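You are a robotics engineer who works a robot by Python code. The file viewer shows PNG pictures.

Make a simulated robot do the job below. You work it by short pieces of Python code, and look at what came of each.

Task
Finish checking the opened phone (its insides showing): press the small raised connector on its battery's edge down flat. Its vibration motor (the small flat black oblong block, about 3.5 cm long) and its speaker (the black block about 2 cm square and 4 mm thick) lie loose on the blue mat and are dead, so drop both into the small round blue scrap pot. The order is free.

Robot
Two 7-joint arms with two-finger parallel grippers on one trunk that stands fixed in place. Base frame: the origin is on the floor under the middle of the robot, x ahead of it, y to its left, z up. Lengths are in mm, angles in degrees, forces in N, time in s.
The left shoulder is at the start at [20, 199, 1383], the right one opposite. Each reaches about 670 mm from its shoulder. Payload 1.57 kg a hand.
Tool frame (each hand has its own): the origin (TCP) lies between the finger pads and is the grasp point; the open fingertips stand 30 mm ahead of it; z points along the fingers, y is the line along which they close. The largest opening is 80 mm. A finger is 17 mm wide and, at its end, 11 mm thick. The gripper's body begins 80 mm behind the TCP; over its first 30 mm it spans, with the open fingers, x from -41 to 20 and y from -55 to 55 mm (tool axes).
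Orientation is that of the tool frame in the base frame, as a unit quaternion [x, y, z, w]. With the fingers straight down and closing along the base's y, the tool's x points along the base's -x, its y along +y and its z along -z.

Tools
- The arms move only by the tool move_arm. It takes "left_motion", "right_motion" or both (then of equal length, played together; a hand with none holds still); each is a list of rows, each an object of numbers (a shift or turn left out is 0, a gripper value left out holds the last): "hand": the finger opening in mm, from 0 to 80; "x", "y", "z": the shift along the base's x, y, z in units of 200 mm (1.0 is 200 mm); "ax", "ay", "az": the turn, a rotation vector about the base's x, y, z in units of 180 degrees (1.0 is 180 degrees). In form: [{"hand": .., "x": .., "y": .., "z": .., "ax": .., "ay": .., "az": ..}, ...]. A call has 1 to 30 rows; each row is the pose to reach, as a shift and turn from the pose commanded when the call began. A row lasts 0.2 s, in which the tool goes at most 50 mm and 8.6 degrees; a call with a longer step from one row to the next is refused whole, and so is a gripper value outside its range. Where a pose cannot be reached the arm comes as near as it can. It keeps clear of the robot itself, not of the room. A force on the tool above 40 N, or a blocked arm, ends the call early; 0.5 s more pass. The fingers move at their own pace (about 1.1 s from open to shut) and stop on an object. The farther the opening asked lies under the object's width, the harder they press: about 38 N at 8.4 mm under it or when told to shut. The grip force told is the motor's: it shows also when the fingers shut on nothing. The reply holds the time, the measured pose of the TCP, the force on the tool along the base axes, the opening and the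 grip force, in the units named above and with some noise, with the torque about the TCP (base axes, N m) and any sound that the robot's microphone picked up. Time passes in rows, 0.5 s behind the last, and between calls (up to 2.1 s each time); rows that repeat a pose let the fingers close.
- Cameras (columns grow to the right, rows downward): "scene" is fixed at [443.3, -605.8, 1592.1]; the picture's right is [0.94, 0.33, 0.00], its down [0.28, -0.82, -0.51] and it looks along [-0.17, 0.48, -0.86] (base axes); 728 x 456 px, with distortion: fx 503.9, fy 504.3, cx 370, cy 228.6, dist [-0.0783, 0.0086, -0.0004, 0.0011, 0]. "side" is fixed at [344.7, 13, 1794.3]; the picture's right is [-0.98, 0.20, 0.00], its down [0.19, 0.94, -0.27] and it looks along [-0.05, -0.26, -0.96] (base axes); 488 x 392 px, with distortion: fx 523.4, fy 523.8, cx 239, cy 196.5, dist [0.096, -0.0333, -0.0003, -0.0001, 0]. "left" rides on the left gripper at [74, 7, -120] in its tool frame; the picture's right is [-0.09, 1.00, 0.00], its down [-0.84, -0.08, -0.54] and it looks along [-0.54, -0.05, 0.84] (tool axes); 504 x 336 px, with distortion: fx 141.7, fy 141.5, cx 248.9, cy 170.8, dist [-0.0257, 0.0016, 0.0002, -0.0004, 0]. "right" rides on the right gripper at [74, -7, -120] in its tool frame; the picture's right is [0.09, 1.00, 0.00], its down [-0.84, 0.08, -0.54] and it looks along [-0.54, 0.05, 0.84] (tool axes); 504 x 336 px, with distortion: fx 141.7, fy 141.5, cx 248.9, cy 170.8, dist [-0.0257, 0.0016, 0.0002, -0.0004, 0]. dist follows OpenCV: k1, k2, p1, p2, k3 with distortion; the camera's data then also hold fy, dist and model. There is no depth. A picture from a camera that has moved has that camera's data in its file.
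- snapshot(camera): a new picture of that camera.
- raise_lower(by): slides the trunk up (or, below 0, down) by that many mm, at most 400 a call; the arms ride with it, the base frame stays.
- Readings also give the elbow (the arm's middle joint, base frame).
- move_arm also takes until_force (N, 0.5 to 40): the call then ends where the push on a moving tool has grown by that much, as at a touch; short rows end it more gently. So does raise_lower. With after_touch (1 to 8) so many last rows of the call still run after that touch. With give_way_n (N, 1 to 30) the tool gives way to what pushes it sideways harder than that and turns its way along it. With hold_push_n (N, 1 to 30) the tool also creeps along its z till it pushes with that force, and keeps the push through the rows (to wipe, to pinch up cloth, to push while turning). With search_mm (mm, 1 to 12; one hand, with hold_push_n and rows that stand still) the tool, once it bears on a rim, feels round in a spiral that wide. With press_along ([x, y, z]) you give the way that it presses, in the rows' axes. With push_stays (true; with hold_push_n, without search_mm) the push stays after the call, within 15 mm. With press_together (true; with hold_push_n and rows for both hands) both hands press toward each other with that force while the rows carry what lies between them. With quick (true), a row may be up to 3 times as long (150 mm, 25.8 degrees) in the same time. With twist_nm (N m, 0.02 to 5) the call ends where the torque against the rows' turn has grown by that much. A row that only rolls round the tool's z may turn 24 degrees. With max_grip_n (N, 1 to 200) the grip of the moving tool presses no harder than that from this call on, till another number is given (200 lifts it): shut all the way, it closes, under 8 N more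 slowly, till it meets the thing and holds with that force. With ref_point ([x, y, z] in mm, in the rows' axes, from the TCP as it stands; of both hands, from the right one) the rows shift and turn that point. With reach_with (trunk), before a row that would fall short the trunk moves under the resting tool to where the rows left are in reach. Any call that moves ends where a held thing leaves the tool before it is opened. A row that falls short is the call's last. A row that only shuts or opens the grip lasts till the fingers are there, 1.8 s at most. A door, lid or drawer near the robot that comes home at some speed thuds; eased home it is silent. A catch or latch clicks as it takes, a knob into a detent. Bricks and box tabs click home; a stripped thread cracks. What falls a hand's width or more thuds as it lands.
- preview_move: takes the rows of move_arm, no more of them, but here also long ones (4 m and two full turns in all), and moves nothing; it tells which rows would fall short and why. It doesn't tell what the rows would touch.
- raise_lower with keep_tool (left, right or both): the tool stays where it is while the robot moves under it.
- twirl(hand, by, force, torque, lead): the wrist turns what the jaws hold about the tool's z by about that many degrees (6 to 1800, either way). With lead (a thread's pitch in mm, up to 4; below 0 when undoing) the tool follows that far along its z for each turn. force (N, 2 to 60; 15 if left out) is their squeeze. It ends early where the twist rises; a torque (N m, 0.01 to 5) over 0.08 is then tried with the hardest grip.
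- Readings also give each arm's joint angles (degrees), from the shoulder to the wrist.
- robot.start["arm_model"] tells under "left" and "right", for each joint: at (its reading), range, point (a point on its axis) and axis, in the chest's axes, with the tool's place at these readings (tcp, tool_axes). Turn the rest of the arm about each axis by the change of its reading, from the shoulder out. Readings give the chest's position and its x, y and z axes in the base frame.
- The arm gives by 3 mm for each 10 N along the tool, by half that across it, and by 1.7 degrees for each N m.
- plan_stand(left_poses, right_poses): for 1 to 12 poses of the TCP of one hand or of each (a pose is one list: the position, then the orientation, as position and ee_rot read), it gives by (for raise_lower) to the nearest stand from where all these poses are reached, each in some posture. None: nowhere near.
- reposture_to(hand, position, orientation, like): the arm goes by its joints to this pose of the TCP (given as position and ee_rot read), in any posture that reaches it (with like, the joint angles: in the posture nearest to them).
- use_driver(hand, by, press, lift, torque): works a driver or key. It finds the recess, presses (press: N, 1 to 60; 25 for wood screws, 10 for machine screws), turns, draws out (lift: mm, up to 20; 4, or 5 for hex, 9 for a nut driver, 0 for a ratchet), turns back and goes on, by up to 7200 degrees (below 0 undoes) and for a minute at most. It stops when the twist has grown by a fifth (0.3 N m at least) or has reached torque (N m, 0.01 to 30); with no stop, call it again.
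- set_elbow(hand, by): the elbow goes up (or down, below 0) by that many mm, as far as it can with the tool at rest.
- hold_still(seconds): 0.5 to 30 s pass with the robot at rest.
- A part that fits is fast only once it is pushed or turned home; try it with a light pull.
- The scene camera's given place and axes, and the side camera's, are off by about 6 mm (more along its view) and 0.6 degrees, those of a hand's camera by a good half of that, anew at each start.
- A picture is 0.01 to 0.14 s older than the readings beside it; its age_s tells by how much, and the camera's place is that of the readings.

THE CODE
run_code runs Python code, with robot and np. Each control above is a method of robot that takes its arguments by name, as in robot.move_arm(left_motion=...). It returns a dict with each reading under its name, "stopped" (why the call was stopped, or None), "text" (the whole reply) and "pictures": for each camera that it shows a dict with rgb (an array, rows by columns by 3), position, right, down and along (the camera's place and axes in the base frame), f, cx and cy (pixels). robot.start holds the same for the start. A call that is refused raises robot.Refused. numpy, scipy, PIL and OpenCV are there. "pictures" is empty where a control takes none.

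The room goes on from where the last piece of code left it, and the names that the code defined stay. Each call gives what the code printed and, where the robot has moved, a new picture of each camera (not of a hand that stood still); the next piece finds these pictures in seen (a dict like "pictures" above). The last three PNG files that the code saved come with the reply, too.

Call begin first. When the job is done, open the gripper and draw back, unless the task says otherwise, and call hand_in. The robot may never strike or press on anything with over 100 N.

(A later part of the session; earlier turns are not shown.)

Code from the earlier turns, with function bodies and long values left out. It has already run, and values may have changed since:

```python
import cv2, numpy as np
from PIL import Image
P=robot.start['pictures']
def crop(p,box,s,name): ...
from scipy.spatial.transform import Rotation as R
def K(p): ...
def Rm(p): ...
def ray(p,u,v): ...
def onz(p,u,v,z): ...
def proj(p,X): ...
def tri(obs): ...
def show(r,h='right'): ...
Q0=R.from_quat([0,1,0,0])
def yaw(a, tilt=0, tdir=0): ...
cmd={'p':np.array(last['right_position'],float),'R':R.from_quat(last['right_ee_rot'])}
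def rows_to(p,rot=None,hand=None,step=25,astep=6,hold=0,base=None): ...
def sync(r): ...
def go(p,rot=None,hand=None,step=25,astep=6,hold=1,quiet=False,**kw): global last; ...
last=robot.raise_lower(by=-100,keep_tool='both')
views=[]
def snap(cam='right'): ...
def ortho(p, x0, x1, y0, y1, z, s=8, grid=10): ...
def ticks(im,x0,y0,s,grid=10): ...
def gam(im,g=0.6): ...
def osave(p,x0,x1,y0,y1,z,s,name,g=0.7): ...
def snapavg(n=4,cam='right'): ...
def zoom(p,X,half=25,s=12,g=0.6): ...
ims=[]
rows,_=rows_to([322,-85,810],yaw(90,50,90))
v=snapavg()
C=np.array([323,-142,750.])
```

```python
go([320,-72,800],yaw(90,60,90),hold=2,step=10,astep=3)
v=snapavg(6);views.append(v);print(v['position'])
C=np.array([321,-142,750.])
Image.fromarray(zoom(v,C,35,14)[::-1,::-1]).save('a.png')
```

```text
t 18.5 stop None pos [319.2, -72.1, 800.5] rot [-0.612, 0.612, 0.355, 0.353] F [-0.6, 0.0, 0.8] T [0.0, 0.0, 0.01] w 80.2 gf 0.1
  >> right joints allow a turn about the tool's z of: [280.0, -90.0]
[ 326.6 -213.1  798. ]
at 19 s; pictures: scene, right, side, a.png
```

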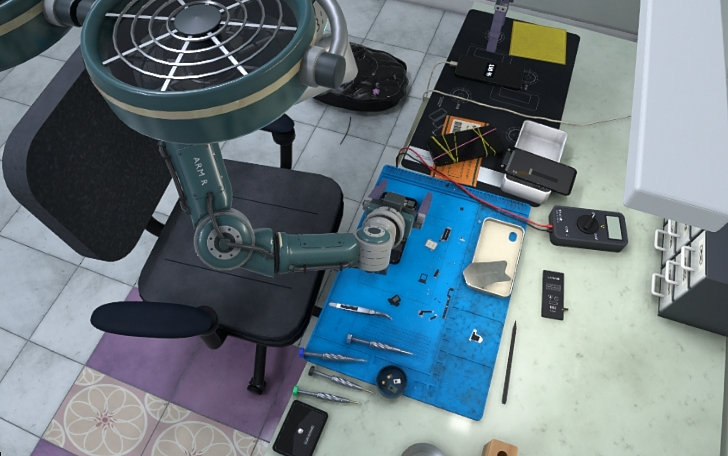

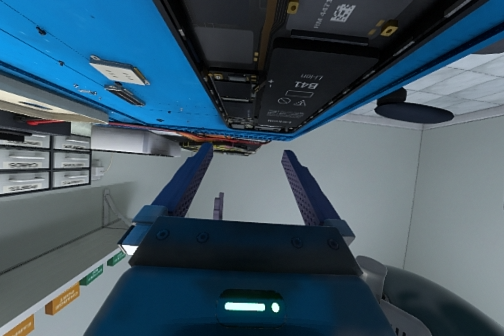

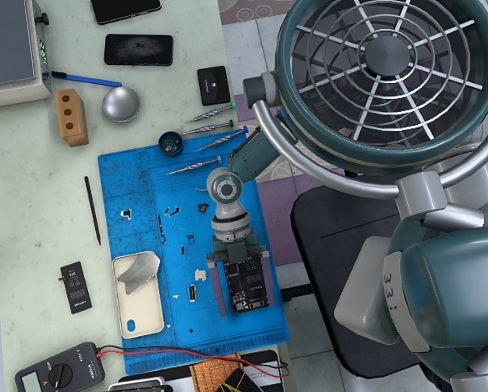

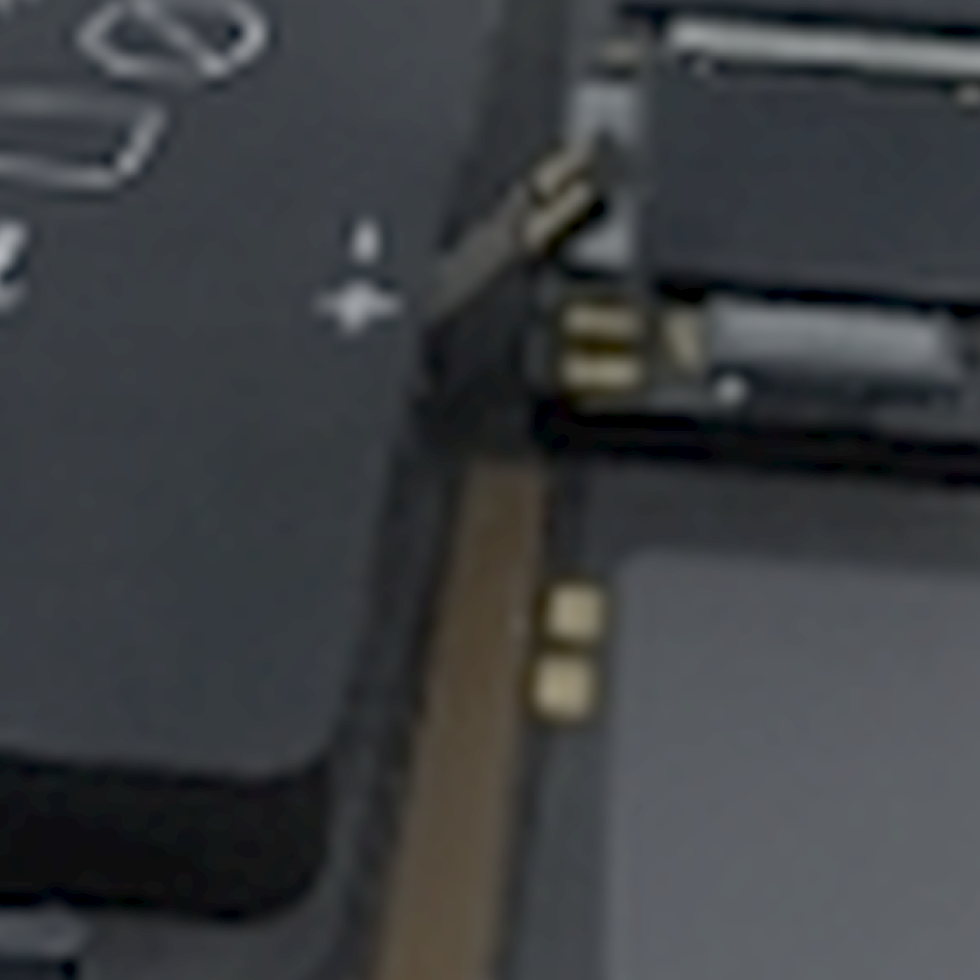

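```python
feat={'padA':[320.5,-155.5,747],'padB':[320.5,-152.3,747],'plus':[312.6,-144.5,748],'minus':[311.6,-140.5,748],'g1':[281,-175,747],'g2':[312.5,-177,747],'s1':[282,-193.3,747],'s2':[339,-193.5,747],'g3':[339.5,-142,747],'g4':[320,-80.3,747],'no':[300,-124.8,748]}
def sheet(feat,vs,name,half=7,s=7,cal=lambda p:p):
    rowsI=[]
    for v in vs:
        rr=[]
        for k,X in feat.items():
            z=zoom(cal(v),X,half,s).copy();c=half*s
            cv2.drawMarker(z,(c,c),(255,0,0),cv2.MARKER_CROSS,8,1);cv2.putText(z,k,(2,10),0,0.35,(255,255,0),1);z[-1]=255;z[:,-1]=255;rr.append(z)
        rowsI.append(np.hstack(rr))
    Image.fromarray(np.vstack(rowsI)).save(name)
sheet(feat,views,'a.png',half=8,s=7)
```

```text
at 19 s; pictures: a.png
```

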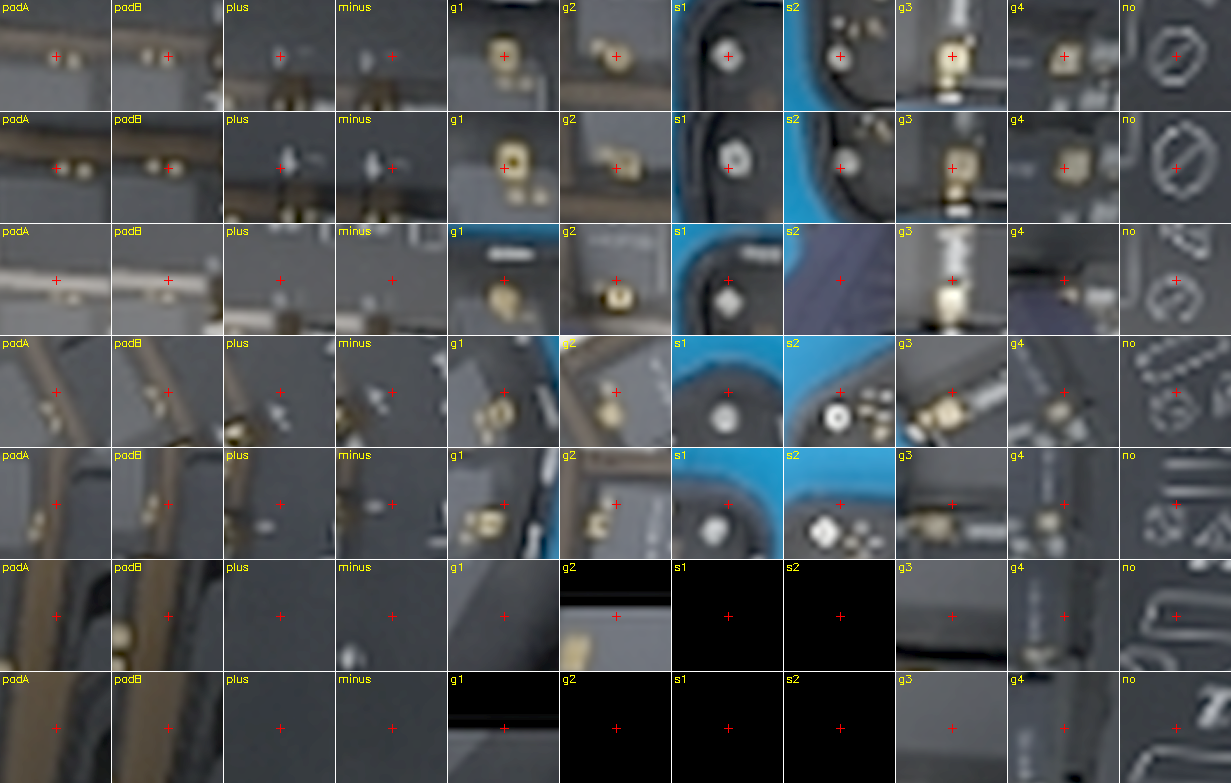

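```python
def fromzoom(p,X,half,s,px,py):
    u,v=proj(p,X)[0];return u-half+px/s,v-half+py/s
obs=[]
for i,(dx,dy) in enumerate([(-1,1),(10,-5),(1,21),(-1,20),(-15,22)]):
    obs.append((views[i],*fromzoom(views[i],feat['plus'],8,7,56+dx,56+dy)))
obs.append((views[5],*fromzoom(views[5],[323,-142,750],35,14,638,588)))
obs.append((views[6],*fromzoom(views[6],[321,-142,750],35,14,979-358,979-305)))
print(tri(obs))
X,_=tri(obs);dz=X[2]-748
f2={}
for k,Xf in feat.items():
    u,v=proj(views[0],Xf)[0];f2[k]=onz(views[0],u,v,Xf[2]+dz-(0 if Xf[2]==748 else 1))
sheet(f2,views,'a.png',half=8,s=7)
```

```text
(array([ 314.01, -143.66,  755.65]), [2.62, 2.37, 0.54, 0.77, 1.61, 2.02, 2.27])
at 19 s; pictures: a.png
```

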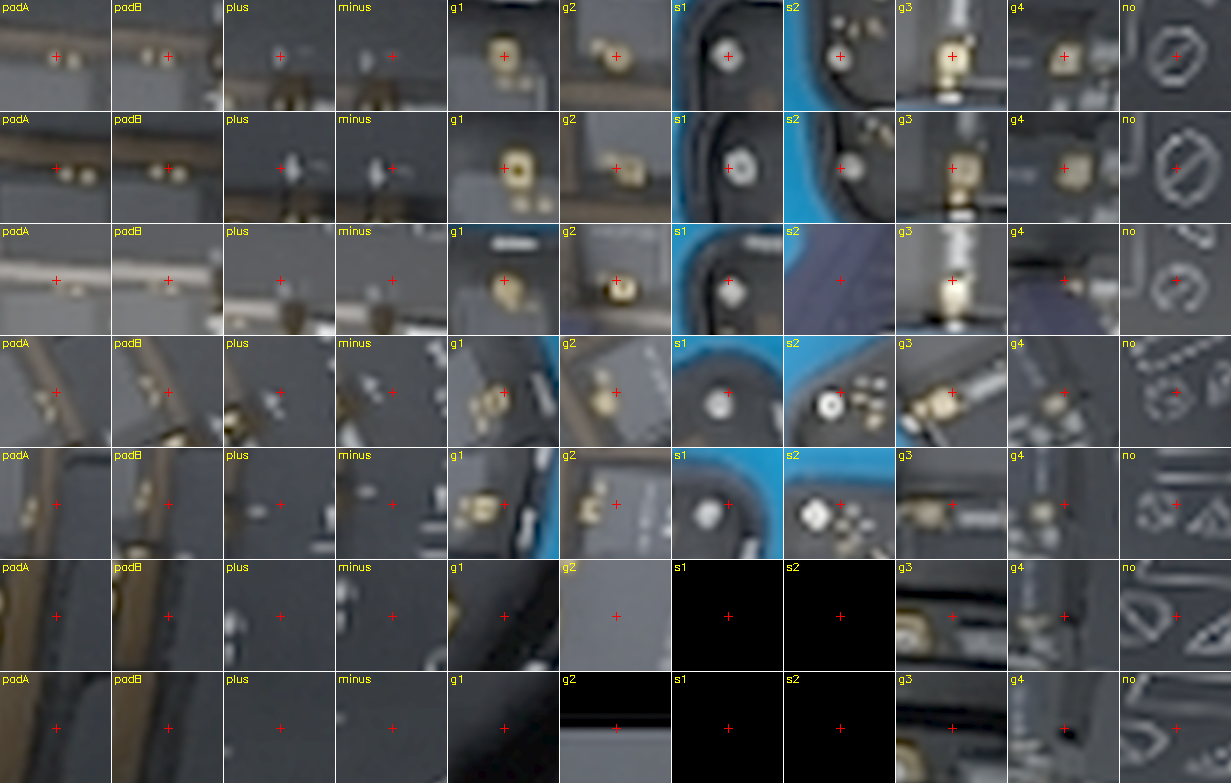

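```python
from scipy.optimize import least_squares
# picks read from the last sheet (cell centre 56,56; 7 px per px)
names=list(f2)
picks={
0:{'padA':(55,58),'padB':(165,61),'plus':(279,57),'g1':(504,55),'s1':(728,54),'s2':(839,57),'g3':(954,58),'g4':(1065,58),'no':(1175,56)},
1:{'padA':(67,173),'padB':(179,176),'plus':(293,169),'g1':(518,169),'s1':(741,167),'s2':(850,167),'g3':(965,169),'g4':(1076,171),'no':(1186,168)},
2:{'padA':(60,289),'padB':(171,290),'plus':(285,292),'g1':(508,291),'s1':(731,291),'g3':(956,289),'no':(1179,289)},
3:{'padA':(43,400),'padB':(155,398),'plus':(272,401),'g1':(494,402),'s1':(719,404),'s2':(831,405),'g3':(944,404),'g4':(1054,403),'no':(1165,400)},
4:{'padA':(31,508),'padB':(141,503),'plus':(257,511),'g1':(483,510),'s1':(708,513),'s2':(815,514),'g3':(930,513),'g4':(1042,513),'no':(1157,511)}}
OB=[]
for i,d in picks.items():
    for k,(px,py) in d.items():
        j=names.index(k);OB.append((i,k,*fromzoom(views[i],f2[k],8,7,px-112*j,py-112*i)))
for k,(px,py) in {'padA':(481,276),'padB':(472,343),'plus':(638,588),'no':(795,863),'g3':(70,555),'sockA':(452,545),'sockB':(450,595)}.items():
    OB.append((5,k,*fromzoom(views[5],[323,-142,750],35,14,px,py)))
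for k,(px,py) in {'padA':(563,686),'padB':(575,611),'plus':(358,305),'no':(172,33),'sockA':(601,372),'sockB':(602,320)}.items():
    OB.append((6,k,*fromzoom(views[6],[321,-142,750],35,14,979-px,979-py)))
def calp(p,m,e=np.zeros(3)):
    M=Rm(p);q=dict(p);q['position']=p['position']+M.T@m[:3]+e
    M2=R.from_rotvec(np.radians(m[3:6])).as_matrix()@M
    q['right'],q['down'],q['along']=M2;return q
def BA(OB,views,init,sig_e=0.7):
    ks=sorted({o[1] for o in OB});vi=sorted({o[0] for o in OB})
    def un(x): return x[:6],{k:x[6+3*j:9+3*j] for j,k in enumerate(ks)},{i:x[6+3*len(ks)+3*j:9+3*len(ks)+3*j] for j,i in enumerate(vi)}
    def res(x):
        m,X,E=un(x);cv={i:calp(views[i],m,E[i]) for i in vi}
        r=[(proj(cv[i],X[k])[0]-(u,v))/0.3 for i,k,u,v in OB]
        return np.r_[np.concatenate(r),m[:3]/2.5,m[3:]/0.3,np.concatenate(list(E.values()))/sig_e]
    x0=np.r_[np.zeros(6),np.concatenate([init.get(k,[320,-142,752]) for k in ks]),np.zeros(3*len(vi))]
    s=least_squares(res,x0,loss='soft_l1');m,X,E=un(s.x)
    r=res(s.x)[:2*len(OB)].reshape(-1,2)*0.3
    cov=np.linalg.inv(s.jac.T@s.jac);sd=np.sqrt(np.diag(cov))
    print('mount',m,'sd',sd[:6],'rms px',np.sqrt((r**2).mean()))
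    for j,k in enumerate(ks): print(k,X[k],sd[6+3*j:9+3*j])
    print({i:E[i].round(1).tolist() for i in vi})
    return m,X,E
m,XF,E=BA(OB,views,f2)
```

```text
mount [ 1.45  2.03  2.49 -0.01  0.14 -0.09] sd [0.9  1.17 1.36 0.26 0.25 0.28] rms px 0.1188652818417867
g1 [ 284.66 -171.31  757.18] [1.05 0.59 1.85]
g3 [ 339.74 -140.18  758.21] [0.58 0.61 1.68]
g4 [321.91 -82.48 758.06] [0.74 1.33 2.01]
no [ 302.61 -124.59  759.25] [0.83 0.67 1.62]
padA [ 322.6  -153.15  755.33] [0.65 0.55 1.73]
padB [ 322.75 -150.32  755.44] [0.65 0.55 1.72]
plus [ 314.39 -142.73  759.33] [0.72 0.57 1.65]
s1 [ 285.47 -188.33  758.13] [1.05 0.71 1.86]
s2 [ 338.87 -188.58  758.72] [0.65 0.72 1.93]
sockA [ 322.73 -142.05  757.53] [0.65 1.16 1.81]
sockB [ 322.56 -139.28  757.66] [0.65 1.22 1.81]
{0: [0.3, 1.0, 0.3], 1: [-0.1, -1.1, 0.8], 2: [-0.1, -0.0, -0.1], 3: [0.9, -0.1, -0.0], 4: [-0.1, -0.1, -0.6], 5: [-0.4, 0.3, 0.1], 6: [-0.3, -0.0, -0.4]}
at 19 s; pictures: none, as the robot has not moved
```

```python
go([322,-95,835],yaw(90,45,90),quiet=True)
go([350,-190,830],yaw(90),quiet=True)
go([380,-225,815],yaw(0),hold=2)
vo=snapavg();ro=last
go([380,-225,815],yaw(0),hand=0,hold=6)
vc=snapavg();rc=last
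def tool2base(r,pts): return np.array(r['right_position'])+R.from_quat(r['right_ee_rot']).apply(pts)
def overlay(v,r,pts,box,s,name,mm=None):
    p=calp(v,m if mm is None else mm);uv=proj(p,tool2base(r,pts))
    M=np.array([[s,0,-box[0]*s],[0,s,-box[1]*s]],float)
    im=gam(cv2.warpAffine(v['rgb'],M,((box[2]-box[0])*s,(box[3]-box[1])*s),flags=cv2.INTER_LANCZOS4),0.6)
    for u,w in uv: cv2.circle(im,(int(round((u-box[0])*s)),int(round((w-box[1])*s))),2,(255,0,0),-1)
    if name: Image.fromarray(im).save(name)
    return im
tip=lambda w:[[x,sg*(w/2+t),30] for sg in(-1,1) for t in(0,11) for x in(-8.5,0,8.5)]
overlay(vo,ro,tip(80),(185,125,315,200),9,'a.png')
overlay(vc,rc,tip(0),(205,125,295,215),10,'b.png');
```

```text
t 25.3 stop None pos [379.7, -225.0, 814.8] rot [0.002, 1.0, 0.004, -0.002] F [-0.4, 1.5, 0.3] T [-0.01, 0.0, -0.02] w 80.2 gf 0.0
  >> right joints allow a turn about the tool's z of: [160.0, -210.0]
t 27.9 stop None pos [379.7, -225.1, 815.3] rot [0.003, 1.0, 0.001, 0.0] F [1.0, -0.4, 0.0] T [0.03, 0.0, -0.02] w 0.1 gf 29.1
  >> right joints allow a turn about the tool's z of: [160.0, -210.0]
at 28 s; pictures: scene, right, side, a.png, b.png
```

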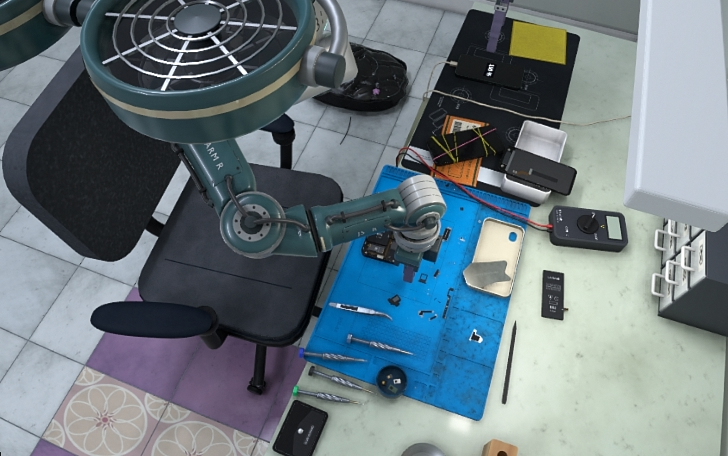

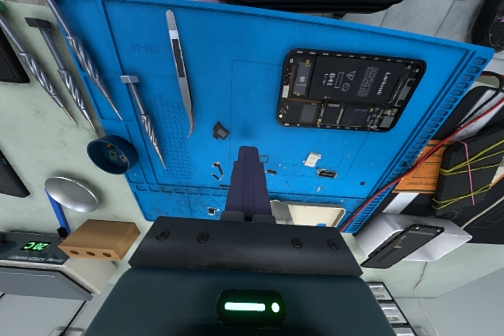

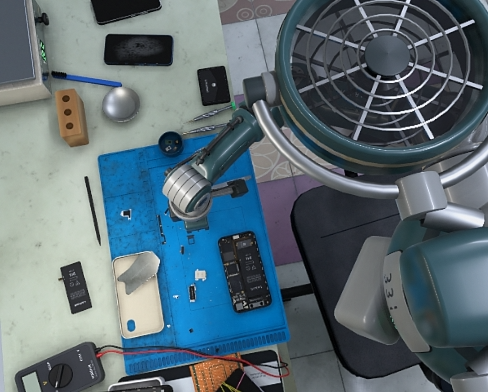

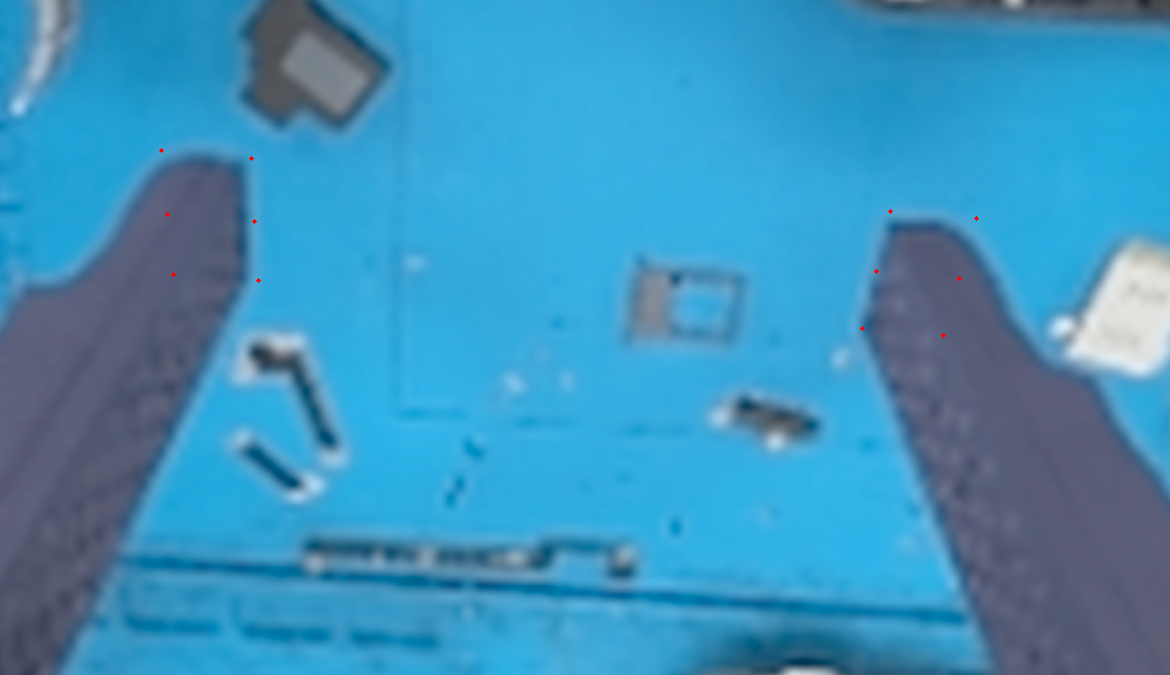

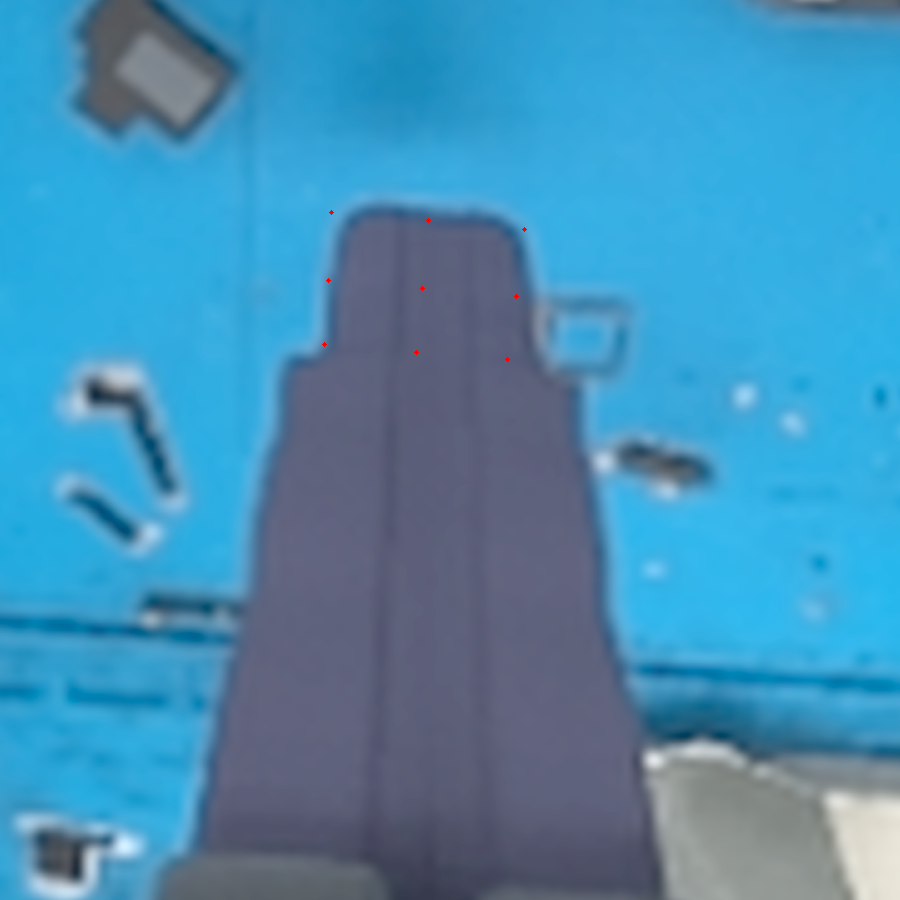

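```python
go([375,-222,790],yaw(0),hold=2)
go([375,-222,768],step=0.8,hold=0,until_force=2.0)
r=robot.hold_still(seconds=0.6);show(r)
```

```text
t 28.8 stop None pos [373.7, -222.5, 789.4] rot [0.003, 1.0, 0.001, -0.001] F [-0.2, 0.1, 0.1] T [0.04, -0.02, 0.0] w 0.1 gf 29.3
  >> right joints allow a turn about the tool's z of: [190.0, -210.0]
t 31.5 stop stopped in row 11 (right hand): the force on the tool changed by as much as was asked; the commanded pose now lies on the row's line, as far along as the tool got pos [373.9, -221.1, 783.0] rot [0.003, 1.0, 0.001, 0.0] F [0.3, -0.2, -0.5] T [0.03, 0.0, -0.01] w 0.1 gf 29.1
  >> right joints allow a turn about the tool's z of: [190.0, -210.0]
  >> stopped in row 11 (right hand): the force on the tool changed by as much as was asked; the commanded pose now lies on the row's line, as far along as the tool got
t 32.1 stop None pos [373.9, -221.1, 783.0] rot [0.003, 1.0, 0.001, -0.001] F [0.7, -0.4, 0.5] T [-0.01, 0.04, -0.01] w 0.1 gf 29.6
at 32 s; pictures: scene, right, side
```

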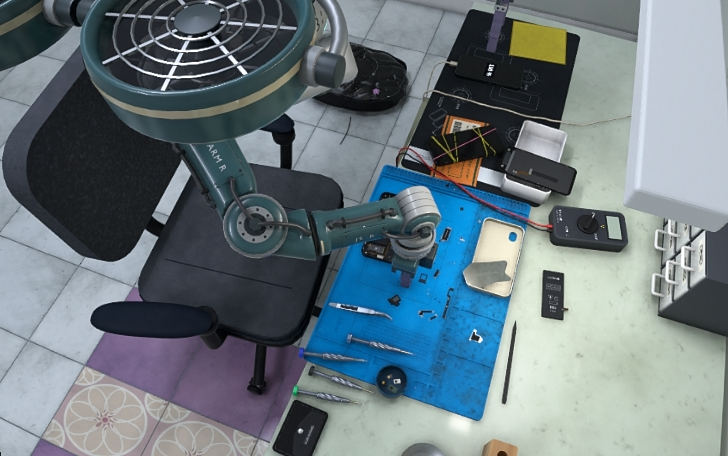

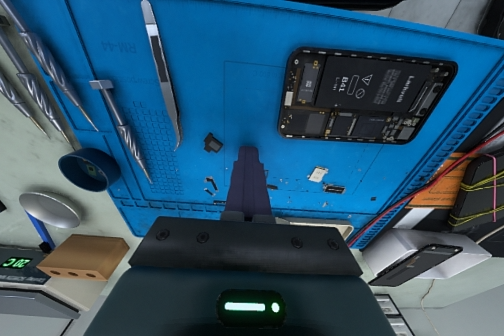

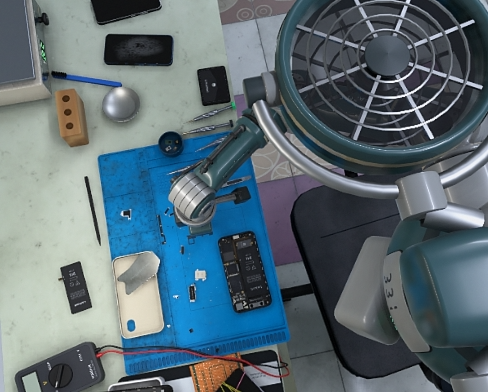

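```python
def creep(d,n,fmax=4):
    global last
    for i in range(n):
        go(cmd['p']+np.array(d),hold=3,quiet=True)
        print(cmd['p'].round(1),last['right_position'],last['right_contact_force'],last['right_ft_torque'],last['stopped'],[l for l in last['text'].split('\n') if 'sound' in l.lower() or 'click' in l.lower() or 'heard' in l.lower()])
        if np.linalg.norm(last['right_contact_force'])>fmax or last['stopped']: break
creep([0,0,-0.6],8)
```

```text
[ 373.9 -221.1  782.4] [373.9, -221.2, 783.0] [1.1, 0.7, 2.8] [0.05, -0.03, -0.01] None []
[ 373.9 -221.1  781.8] [373.9, -221.2, 783.0] [1.3, 0.2, 2.8] [0.05, -0.05, 0.0] None []
[ 373.9 -221.1  781.2] [373.9, -221.1, 783.0] [1.3, 0.1, 5.5] [0.05, 0.01, -0.01] None []
at 35 s; pictures: scene, side
```

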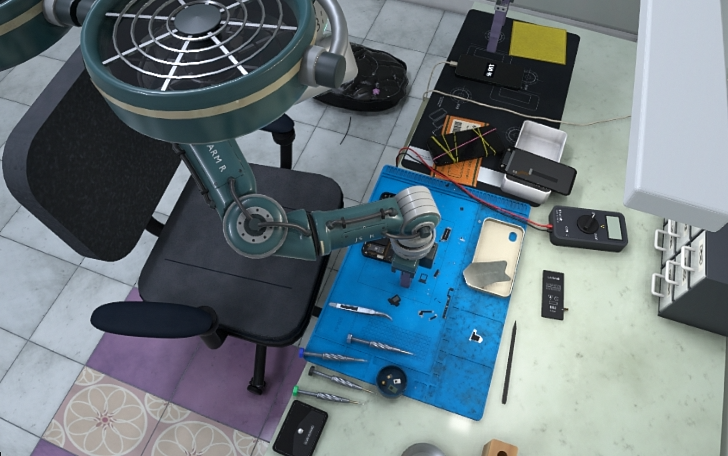

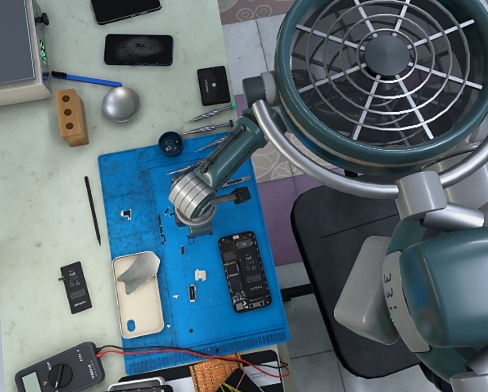

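```python
ZM=753.0
vtouch=snapavg(3)
go([375,-222,805],hold=1,quiet=True)
go([410,-265,803],yaw(0),hand=80,hold=5)
vs1=snapavg()
osave(calp(vs1,m),330,440,-320,-200,ZM+3,8,'a.png')
go([440,-200,805],yaw(0),quiet=True)
go([450,-110,805],yaw(0),hold=2)
vm1=snapavg()
osave(calp(vm1,m),370,470,-160,-40,ZM+2,8,'b.png')
```

```text
t 37.2 stop None pos [407.1, -266.8, 805.6] rot [-0.002, 1.0, 0.001, 0.0] F [0.2, 0.0, -0.3] T [0.01, -0.01, -0.01] w 79.8 gf 0.1
  >> right joints allow a turn about the tool's z of: [210.0, -190.0]
t 39.7 stop None pos [446.9, -110.8, 806.5] rot [-0.002, 1.0, 0.0, 0.0] F [-0.2, -0.2, -0.3] T [0.0, -0.01, -0.01] w 79.8 gf 0.0
  >> right joints allow a turn about the tool's z of: [150.0, -200.0]
at 40 s; pictures: scene, right, side, a.png, b.png
```

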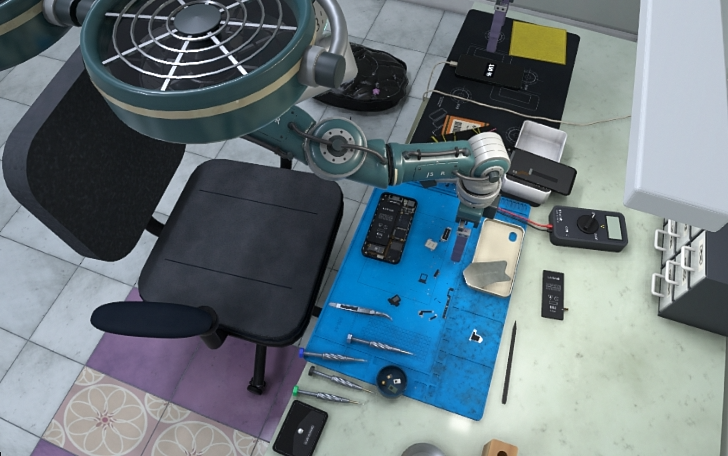

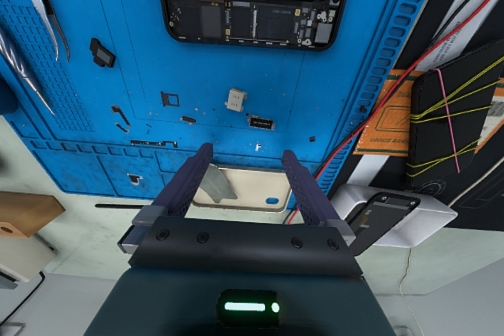

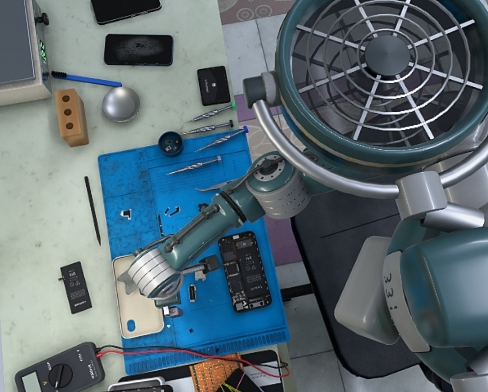

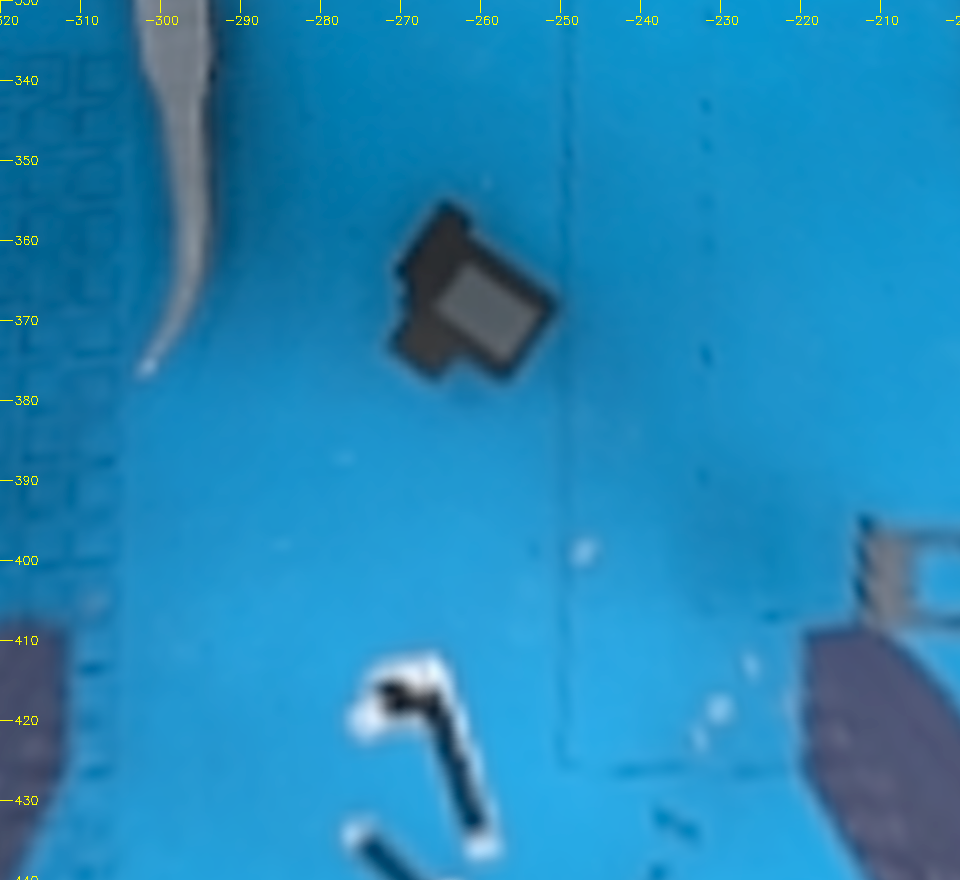

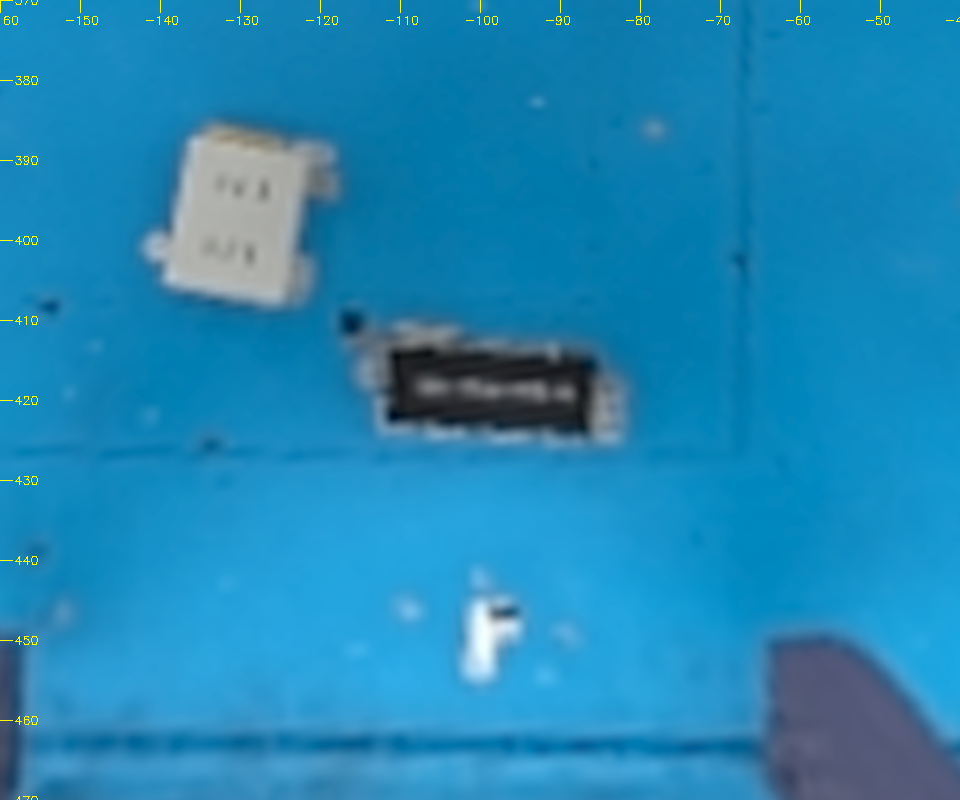

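```python
cv6=calp(views[6],m,E[6]);cv5=calp(views[5],m,E[5])
def ony(p,u,v,y):
    o,d=ray(p,u,v);return o+d*(y-o[1])/d[1]
for nm,(px,py),y in [('hinge near',(425,325),-143),('hinge far',(445,255),-138.3),('padnear0',(527,240),-142),('padnear1',(590,190),-142),('padfar0',(537,187),-139.3),('padfar1',(583,150),-139.3),('tip near',(612,185),-143),('tipfar',(605,130),-138.3)]:
    print(nm,ony(cv6,*fromzoom(views[6],[321,-142,750],35,14,979-px,979-py),y))
for nm,a,b in [('padnear',(490,648),(558,215)),('padfar',(487,698),(560,168))]:
    print(nm,tri([(cv5,*fromzoom(views[5],[323,-142,750],35,14,*a)),(cv6,*fromzoom(views[6],[321,-142,750],35,14,979-b[0],979-b[1]))]))
osave(calp(views[1],m,E[1]),300,350,-170,-115,760,16,'a.png',0.6)
```

```text
hinge near [ 316.73 -143.    759.07]
hinge far [ 316.71 -138.3   758.83]
padnear0 [ 319.88 -142.    761.7 ]
padnear1 [ 321.9  -142.    763.61]
padfar0 [ 319.91 -139.3   762.11]
padfar1 [ 321.44 -139.3   763.57]
tip near [ 322.66 -143.    764.37]
tipfar [ 322.13 -138.3   763.86]
padnear (array([ 320.83, -142.63,  762.99]), [0.08, 0.08])
padfar (array([ 320.63, -139.56,  762.99]), [0.06, 0.06])
at 40 s; pictures: a.png
```

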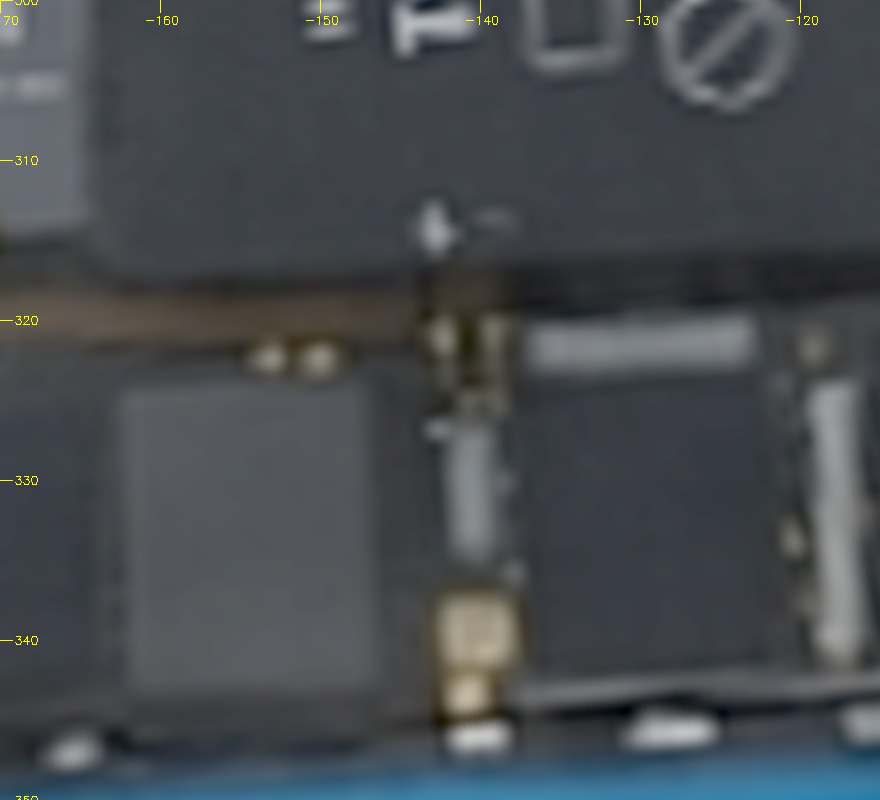

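```python
def fine(p,rot=None,tol=0.5,n=4,hand=None,quiet=False):
    # closed loop on the measured pose; cmd['p'] stays the running commanded pose
    p=np.array(p,float)
    for i in range(n):
        e=p-np.array(last['right_position'])
        if np.abs(e).max()<tol: break
        go(cmd['p']+e*0.9,rot,hand=hand,hold=1,quiet=True)
    if not quiet: show(last);print('cmd',cmd['p'])
go([400,-130,815],yaw(0),hand=0,hold=4,quiet=True)
go([327,-138.7,815],yaw(0),quiet=True)
go([327,-138.7,802],yaw(0),step=6,quiet=True)
fine([327,-138.7,802])
v=snapavg();p=calp(v,m)
def mark(v,pts,C,half=25,s=16,g=0.55,mm=None):
    p=calp(v,m if mm is None else mm);im=zoom(p,C,half,s,g).copy();u0,v0=proj(p,C)[0]
    for u,w in proj(p,pts): cv2.circle(im,(int(round((u-u0+half)*s)),int(round((w-v0+half)*s))),3,(255,0,0),-1)
    return im
pts=[XF[k] for k in('plus','no','padA','padB','g1','s1')]+[[316.7,-143,759],[316.7,-138.3,759],[322.4,-143,764.2],[322.4,-138.3,764.2]]+list(tool2base(last,[[8.5,-11,30],[8.5,0,30],[8.5,11,30]]))
Image.fromarray(mark(v,pts,[316,-141,760],28,16)).save('a.png')
```

```text
t 45.3 stop None pos [324.8, -139.1, 801.1] rot [-0.002, 1.0, -0.002, 0.001] F [-1.1, -0.5, 0.3] T [0.03, -0.01, 0.0] w 0.1 gf 29.5
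  >> right joints allow a turn about the tool's z of: [130.0, -240.0]
cmd [ 325.65 -138.34  802.27]
at 45 s; pictures: scene, right, side, a.png
```

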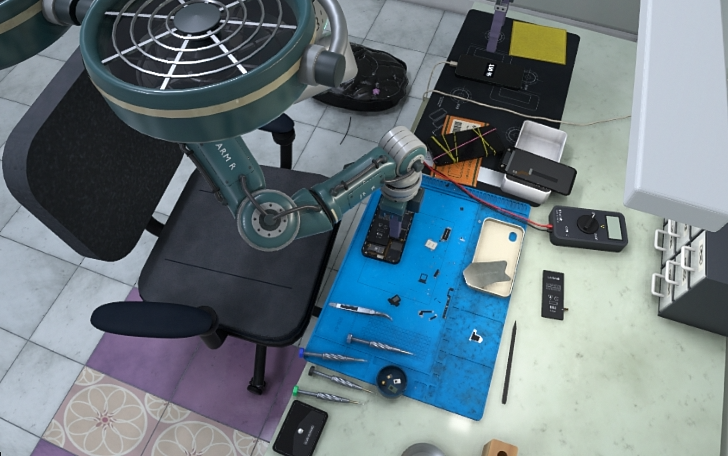

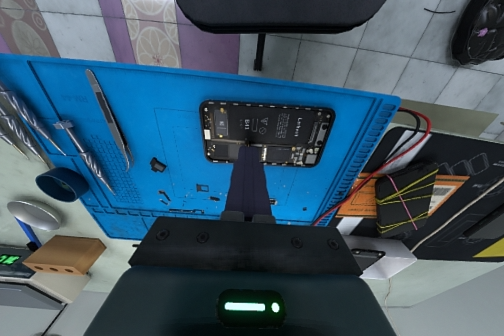

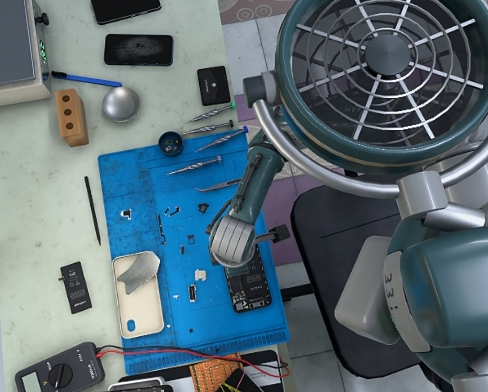

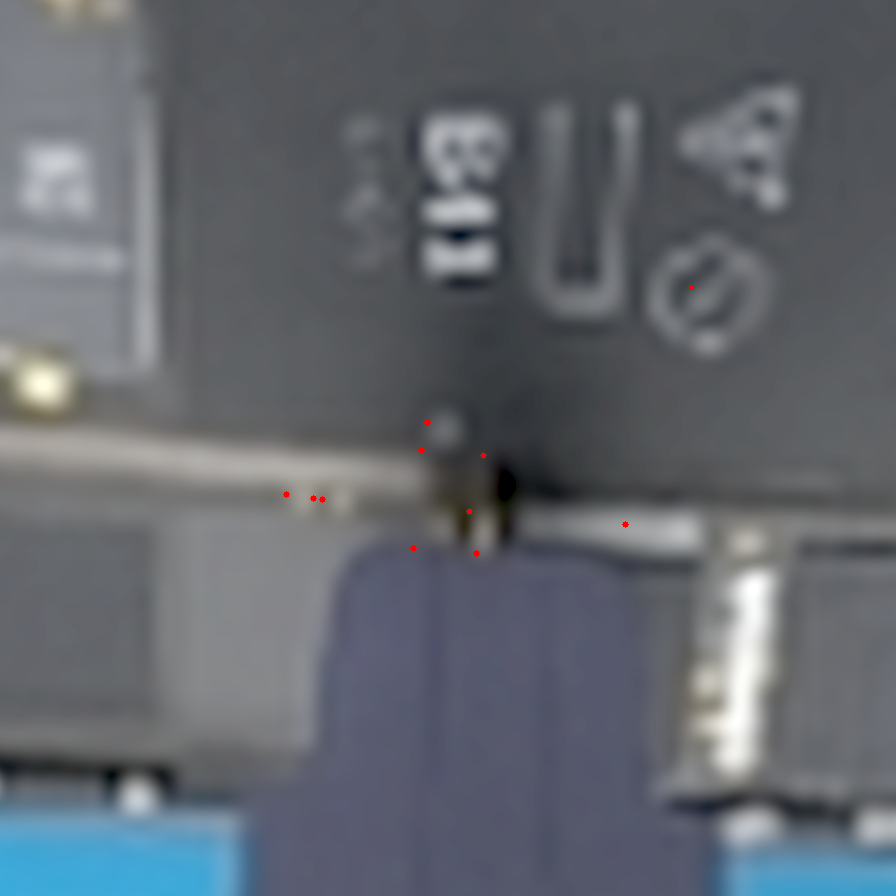

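```python
print(v['position'])
for i in range(3):
    last=robot.hold_still(seconds=0.6);show(last)
r=robot.snapshot(camera='right');print(r['text'],r['pictures']['right']['position'])
```

```text
[ 253.2 -144.5  922.4]
t 45.9 stop None pos [324.8, -139.2, 801.0] rot [-0.002, 1.0, -0.002, 0.0] F [0.8, 0.2, 0.4] T [0.0, 0.02, -0.01] w 0.1 gf 29.6
t 46.5 stop None pos [324.8, -139.1, 801.0] rot [-0.002, 1.0, -0.002, 0.0] F [0.6, 0.0, 0.4] T [0.02, 0.0, 0.0] w 0.1 gf 29.8
t 47.1 stop None pos [324.8, -139.1, 801.0] rot [-0.002, 1.0, -0.002, 0.0] F [0.2, -0.3, -0.5] T [-0.04, 0.0, -0.04] w 0.1 gf 29.8
taken [ 253.4 -144.4  922.3]
at 47 s; pictures: scene, side
```

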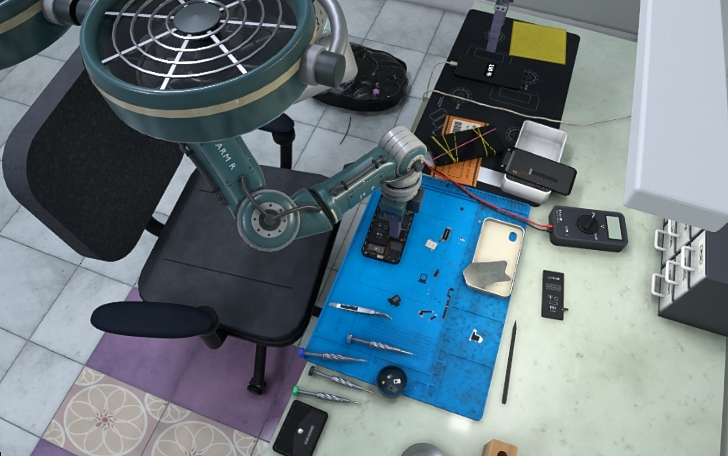

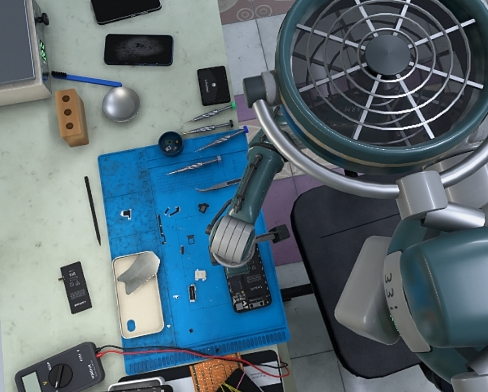

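```python
def rel(v,r):
    Rt=R.from_quat(r['right_ee_rot']);return Rt.inv().apply(v['position']-np.array(r['right_position'])),Rt.inv().apply(v['along']).round(4).tolist(),Rt.inv().apply(v['right']).round(4).tolist()
print(rel(P['right'],robot.start));print(rel(vo,ro));print(rel(vc,rc));print(rel(v,last))
print(rel(vtouch,{'right_position':[373.9,-221.1,783.0],'right_ee_rot':[0.003,1,0.001,0]}))
for i,(pp,qq) in enumerate([([365.0,-147.9,804.4],[-0.001,1,-0.001,-0.001]),([382.8,-135.9,798.8],[-0.001,1,-0.001,0]),([324.6,-134.5,796.4],[-0.001,1,-0.001,0.001]),([324.0,-140.6,796.9],[-0.499,0.867,0.001,0]),([324.4,-142.1,796.5],[0.708,-0.706,-0.002,0]),([320.2,-84.8,806.5],[-0.639,0.643,0.299,0.299]),([319.2,-72.1,800.5],[-0.612,0.612,0.355,0.353])]):
    print(i,rel(views[i],{'right_position':pp,'right_ee_rot':qq}))
```

```text
(array([  73.21,   -5.55, -120.6 ]), [-0.5391, 0.0472, 0.8409], [0.0899, 0.996, 0.0017])
(array([  73.35,   -6.73, -119.66]), [-0.5405, 0.0478, 0.84], [0.09, 0.9959, 0.0012])
(array([  75.47,   -5.81, -120.81]), [-0.5386, 0.0485, 0.8411], [0.0934, 0.9957, 0.0024])
(array([  71.62,   -5.6 , -121.38]), [-0.5384, 0.053, 0.8411], [0.0919, 0.9958, -0.0039])
(array([  73.25,   -9.  , -120.72]), [-0.5404, 0.0476, 0.8401], [0.0911, 0.9958, 0.0022])
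0 (array([  75.06,   -8.09, -120.13]), [-0.5393, 0.0503, 0.8406], [0.0934, 0.9956, 0.0004])
1 (array([  73.31,   -5.59, -119.39]), [-0.5406, 0.0508, 0.8398], [0.0929, 0.9957, -0.0005])
2 (array([  73.97,   -6.59, -121.04]), [-0.5397, 0.0495, 0.8404], [0.0908, 0.9959, -0.0004])
3 (array([  75.03,   -6.79, -121.39]), [-0.5407, 0.0511, 0.8397], [0.0936, 0.9956, -0.0004])
4 (array([  73.87,   -5.94, -122.73]), [-0.5375, 0.0482, 0.842], [0.0914, 0.9959, 0.0013])
5 (array([  74.04,   -7.87, -120.05]), [-0.5403, 0.0508, 0.84], [0.0918, 0.9958, -0.0012])
6 (array([  72.46,   -7.21, -121.  ]), [-0.5379, 0.0472, 0.8418], [0.0904, 0.9959, 0.0019])
at 47 s; pictures: none, as the robot has not moved
```

```python
ax_along=np.array([-0.5395,0.0495,0.8405]);ax_right=np.array([0.0917,0.9958,0.0003])
ax_along/=np.linalg.norm(ax_along);ax_right-=ax_along*(ax_right@ax_along);ax_right/=np.linalg.norm(ax_right);ax_down=np.cross(ax_along,ax_right)
def fromtcp(v,pp,qq):
    Rt=R.from_quat(qq);p=dict(v);p['position']=np.array(pp)+Rt.apply([74,-7,-120])
    p['right'],p['down'],p['along']=Rt.apply([ax_right,ax_down,ax_along]);return p
RD=[([365.0,-147.9,804.4],[-0.001,1,-0.001,-0.001]),([382.8,-135.9,798.8],[-0.001,1,-0.001,0]),([324.6,-134.5,796.4],[-0.001,1,-0.001,0.001]),([324.0,-140.6,796.9],[-0.499,0.867,0.001,0]),([324.4,-142.1,796.5],[0.708,-0.706,-0.002,0]),([320.2,-84.8,806.5],[-0.639,0.643,0.299,0.299]),([319.2,-72.1,800.5],[-0.612,0.612,0.355,0.353])]
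vhov=v
viewsT=[fromtcp(views[i],*RD[i]) for i in range(7)]+[fromtcp(v,last['right_position'],last['right_ee_rot'])]
OB2=list(OB)
pv=calp(v,m)
for k,(px,py) in {'plus':(445,428),'no':(709,294),'padA':(305,500),'padB':(340,502)}.items():
    OB2.append((7,k,*fromzoom(pv,[316,-141,760],28,16,px,py)))
print('from TCP');mT,XT,ET=BA(OB2,viewsT,XF,sig_e=1.0)
print('as given');_=BA(OB2,views[:7]+[v],XF,sig_e=1.0)
```

```text
from TCP
mount [ 1.52  1.12  2.34  0.15 -0.05 -0.04] sd [0.97 1.36 1.87 0.29 0.25 0.27] rms px 0.11287990562201684
g1 [ 284.11 -171.36  755.54] [1.26 0.82 2.37]
g3 [ 339.35 -140.05  756.47] [0.73 0.75 2.23]
g4 [321.44 -81.84 755.94] [0.85 1.59 2.46]
no [ 302.03 -124.43  757.4 ] [1.   0.83 2.15]
padA [ 322.17 -153.06  753.54] [0.77 0.71 2.3 ]
padB [ 322.29 -150.23  753.65] [0.77 0.7  2.29]
plus [ 313.9  -142.63  757.5 ] [0.85 0.71 2.19]
s1 [ 284.96 -188.41  756.55] [1.26 1.02 2.37]
s2 [ 338.46 -188.6   757.28] [0.78 1.02 2.41]
sockA [ 322.23 -141.82  755.65] [0.77 1.23 2.31]
sockB [ 322.05 -139.01  755.77] [0.77 1.29 2.31]
{0: [-0.9, -0.5, -0.2], 1: [0.8, 0.2, -0.2], 2: [-0.3, -0.0, -0.1], 3: [0.3, -0.5, 0.2], 4: [-0.8, 0.2, 0.3], 5: [0.1, 0.2, -0.6], 6: [-0.3, 0.2, 0.0], 7: [1.5, 0.2, 0.5]}
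as given
mount [ 1.01  2.07  2.55  0.03  0.1  -0.09] sd [0.99 1.34 1.65 0.26 0.26 0.28] rms px 0.1135412099354507
g1 [ 284.98 -171.29  757.36] [1.21 0.76 2.23]
g3 [ 340.01 -140.17  758.37] [0.72 0.73 2.09]
g4 [322.2  -82.4  758.06] [0.86 1.51 2.38]
no [ 302.91 -124.6   759.39] [0.97 0.8  2.03]
padA [ 322.89 -153.1   755.48] [0.78 0.68 2.14]
padB [ 323.03 -150.29  755.59] [0.77 0.68 2.13]
plus [ 314.68 -142.72  759.48] [0.84 0.69 2.05]
s1 [ 285.8  -188.28  758.32] [1.22 0.93 2.24]
s2 [ 339.14 -188.52  758.97] [0.77 0.93 2.29]
sockA [ 323.   -142.    757.66] [0.78 1.23 2.2 ]
sockB [ 322.83 -139.23  757.78] [0.78 1.29 2.2 ]
{0: [0.4, 1.4, 0.4], 1: [0.0, -0.7, 0.9], 2: [0.1, 0.3, -0.1], 3: [0.8, -0.0, -0.0], 4: [-0.1, -0.1, -0.8], 5: [-0.5, 0.3, 0.1], 6: [-0.4, 0.1, -0.5], 7: [-0.2, -1.0, 0.1]}
at 47 s; pictures: none, as the robot has not moved
```

```python
go(cmd['p']+[0.3,0,-4],step=1,hold=1,until_force=3)
go(cmd['p']+[2.0,0,-10],step=0.5,hold=0,until_force=4)
print(last['text'])
v=snapavg();Image.fromarray(zoom(calp(v,m),[316,-141,760],22,20,0.5)).save('a.png')
```

```text
t 48.5 stop None pos [325.4, -139.1, 798.0] rot [-0.001, 1.0, -0.002, 0.0] F [-0.7, -0.2, -0.3] T [-0.01, 0.0, 0.02] w 0.1 gf 29.3
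  >> right joints allow a turn about the tool's z of: [130.0, -240.0]
t 52.9 stop None pos [328.6, -138.2, 789.0] rot [-0.001, 1.0, -0.002, 0.0] F [-0.6, 0.2, 0.3] T [0.03, -0.04, -0.06] w 0.1 gf 29.1
  >> right joints allow a turn about the tool's z of: [140.0, -240.0]
time: 52.9
left_position: [396.2, 294.9, 946.4]
left_ee_rot: [0.0, 1.0, 0.0, 0.0]
left_contact_force: [-0.1, -0.9, 0.5]
left_ft_torque: [0.0, -0.01, -0.01]
left_width: 80.0
left_gripper_force: 0.1
left_joint angles: [73.0, 47.9, -56.6, 78.4, 74.1, -107.4, 24.8]
left_elbow: [194.2, 361.4, 1097.5]
right_position: [328.6, -138.2, 789.0]
right_ee_rot: [-0.001, 1.0, -0.002, 0.0]
right_contact_force: [-0.6, 0.2, 0.3]
right_ft_torque: [0.03, -0.04, -0.06]
right_width: 0.1
right_gripper_force: 29.1
right_joint angles: [47.9, 32.9, -64.7, 97.5, 55.9, -93.7, 55.4]
right_elbow: [185.4, -310.3, 999.4]
right joints allow a turn about the tool's z of: [140.0, -240.0]
trunk travel left (down, up): [-509.0, 731.0]
chest position: [0.4, 0.0, 1135.1]
chest axes: [[1.0, 0.0, 0.0], [0.0, 1.0, 0.0], [0.0, 0.0, 1.0]]
at 53 s; pictures: scene, right, side, a.png
```

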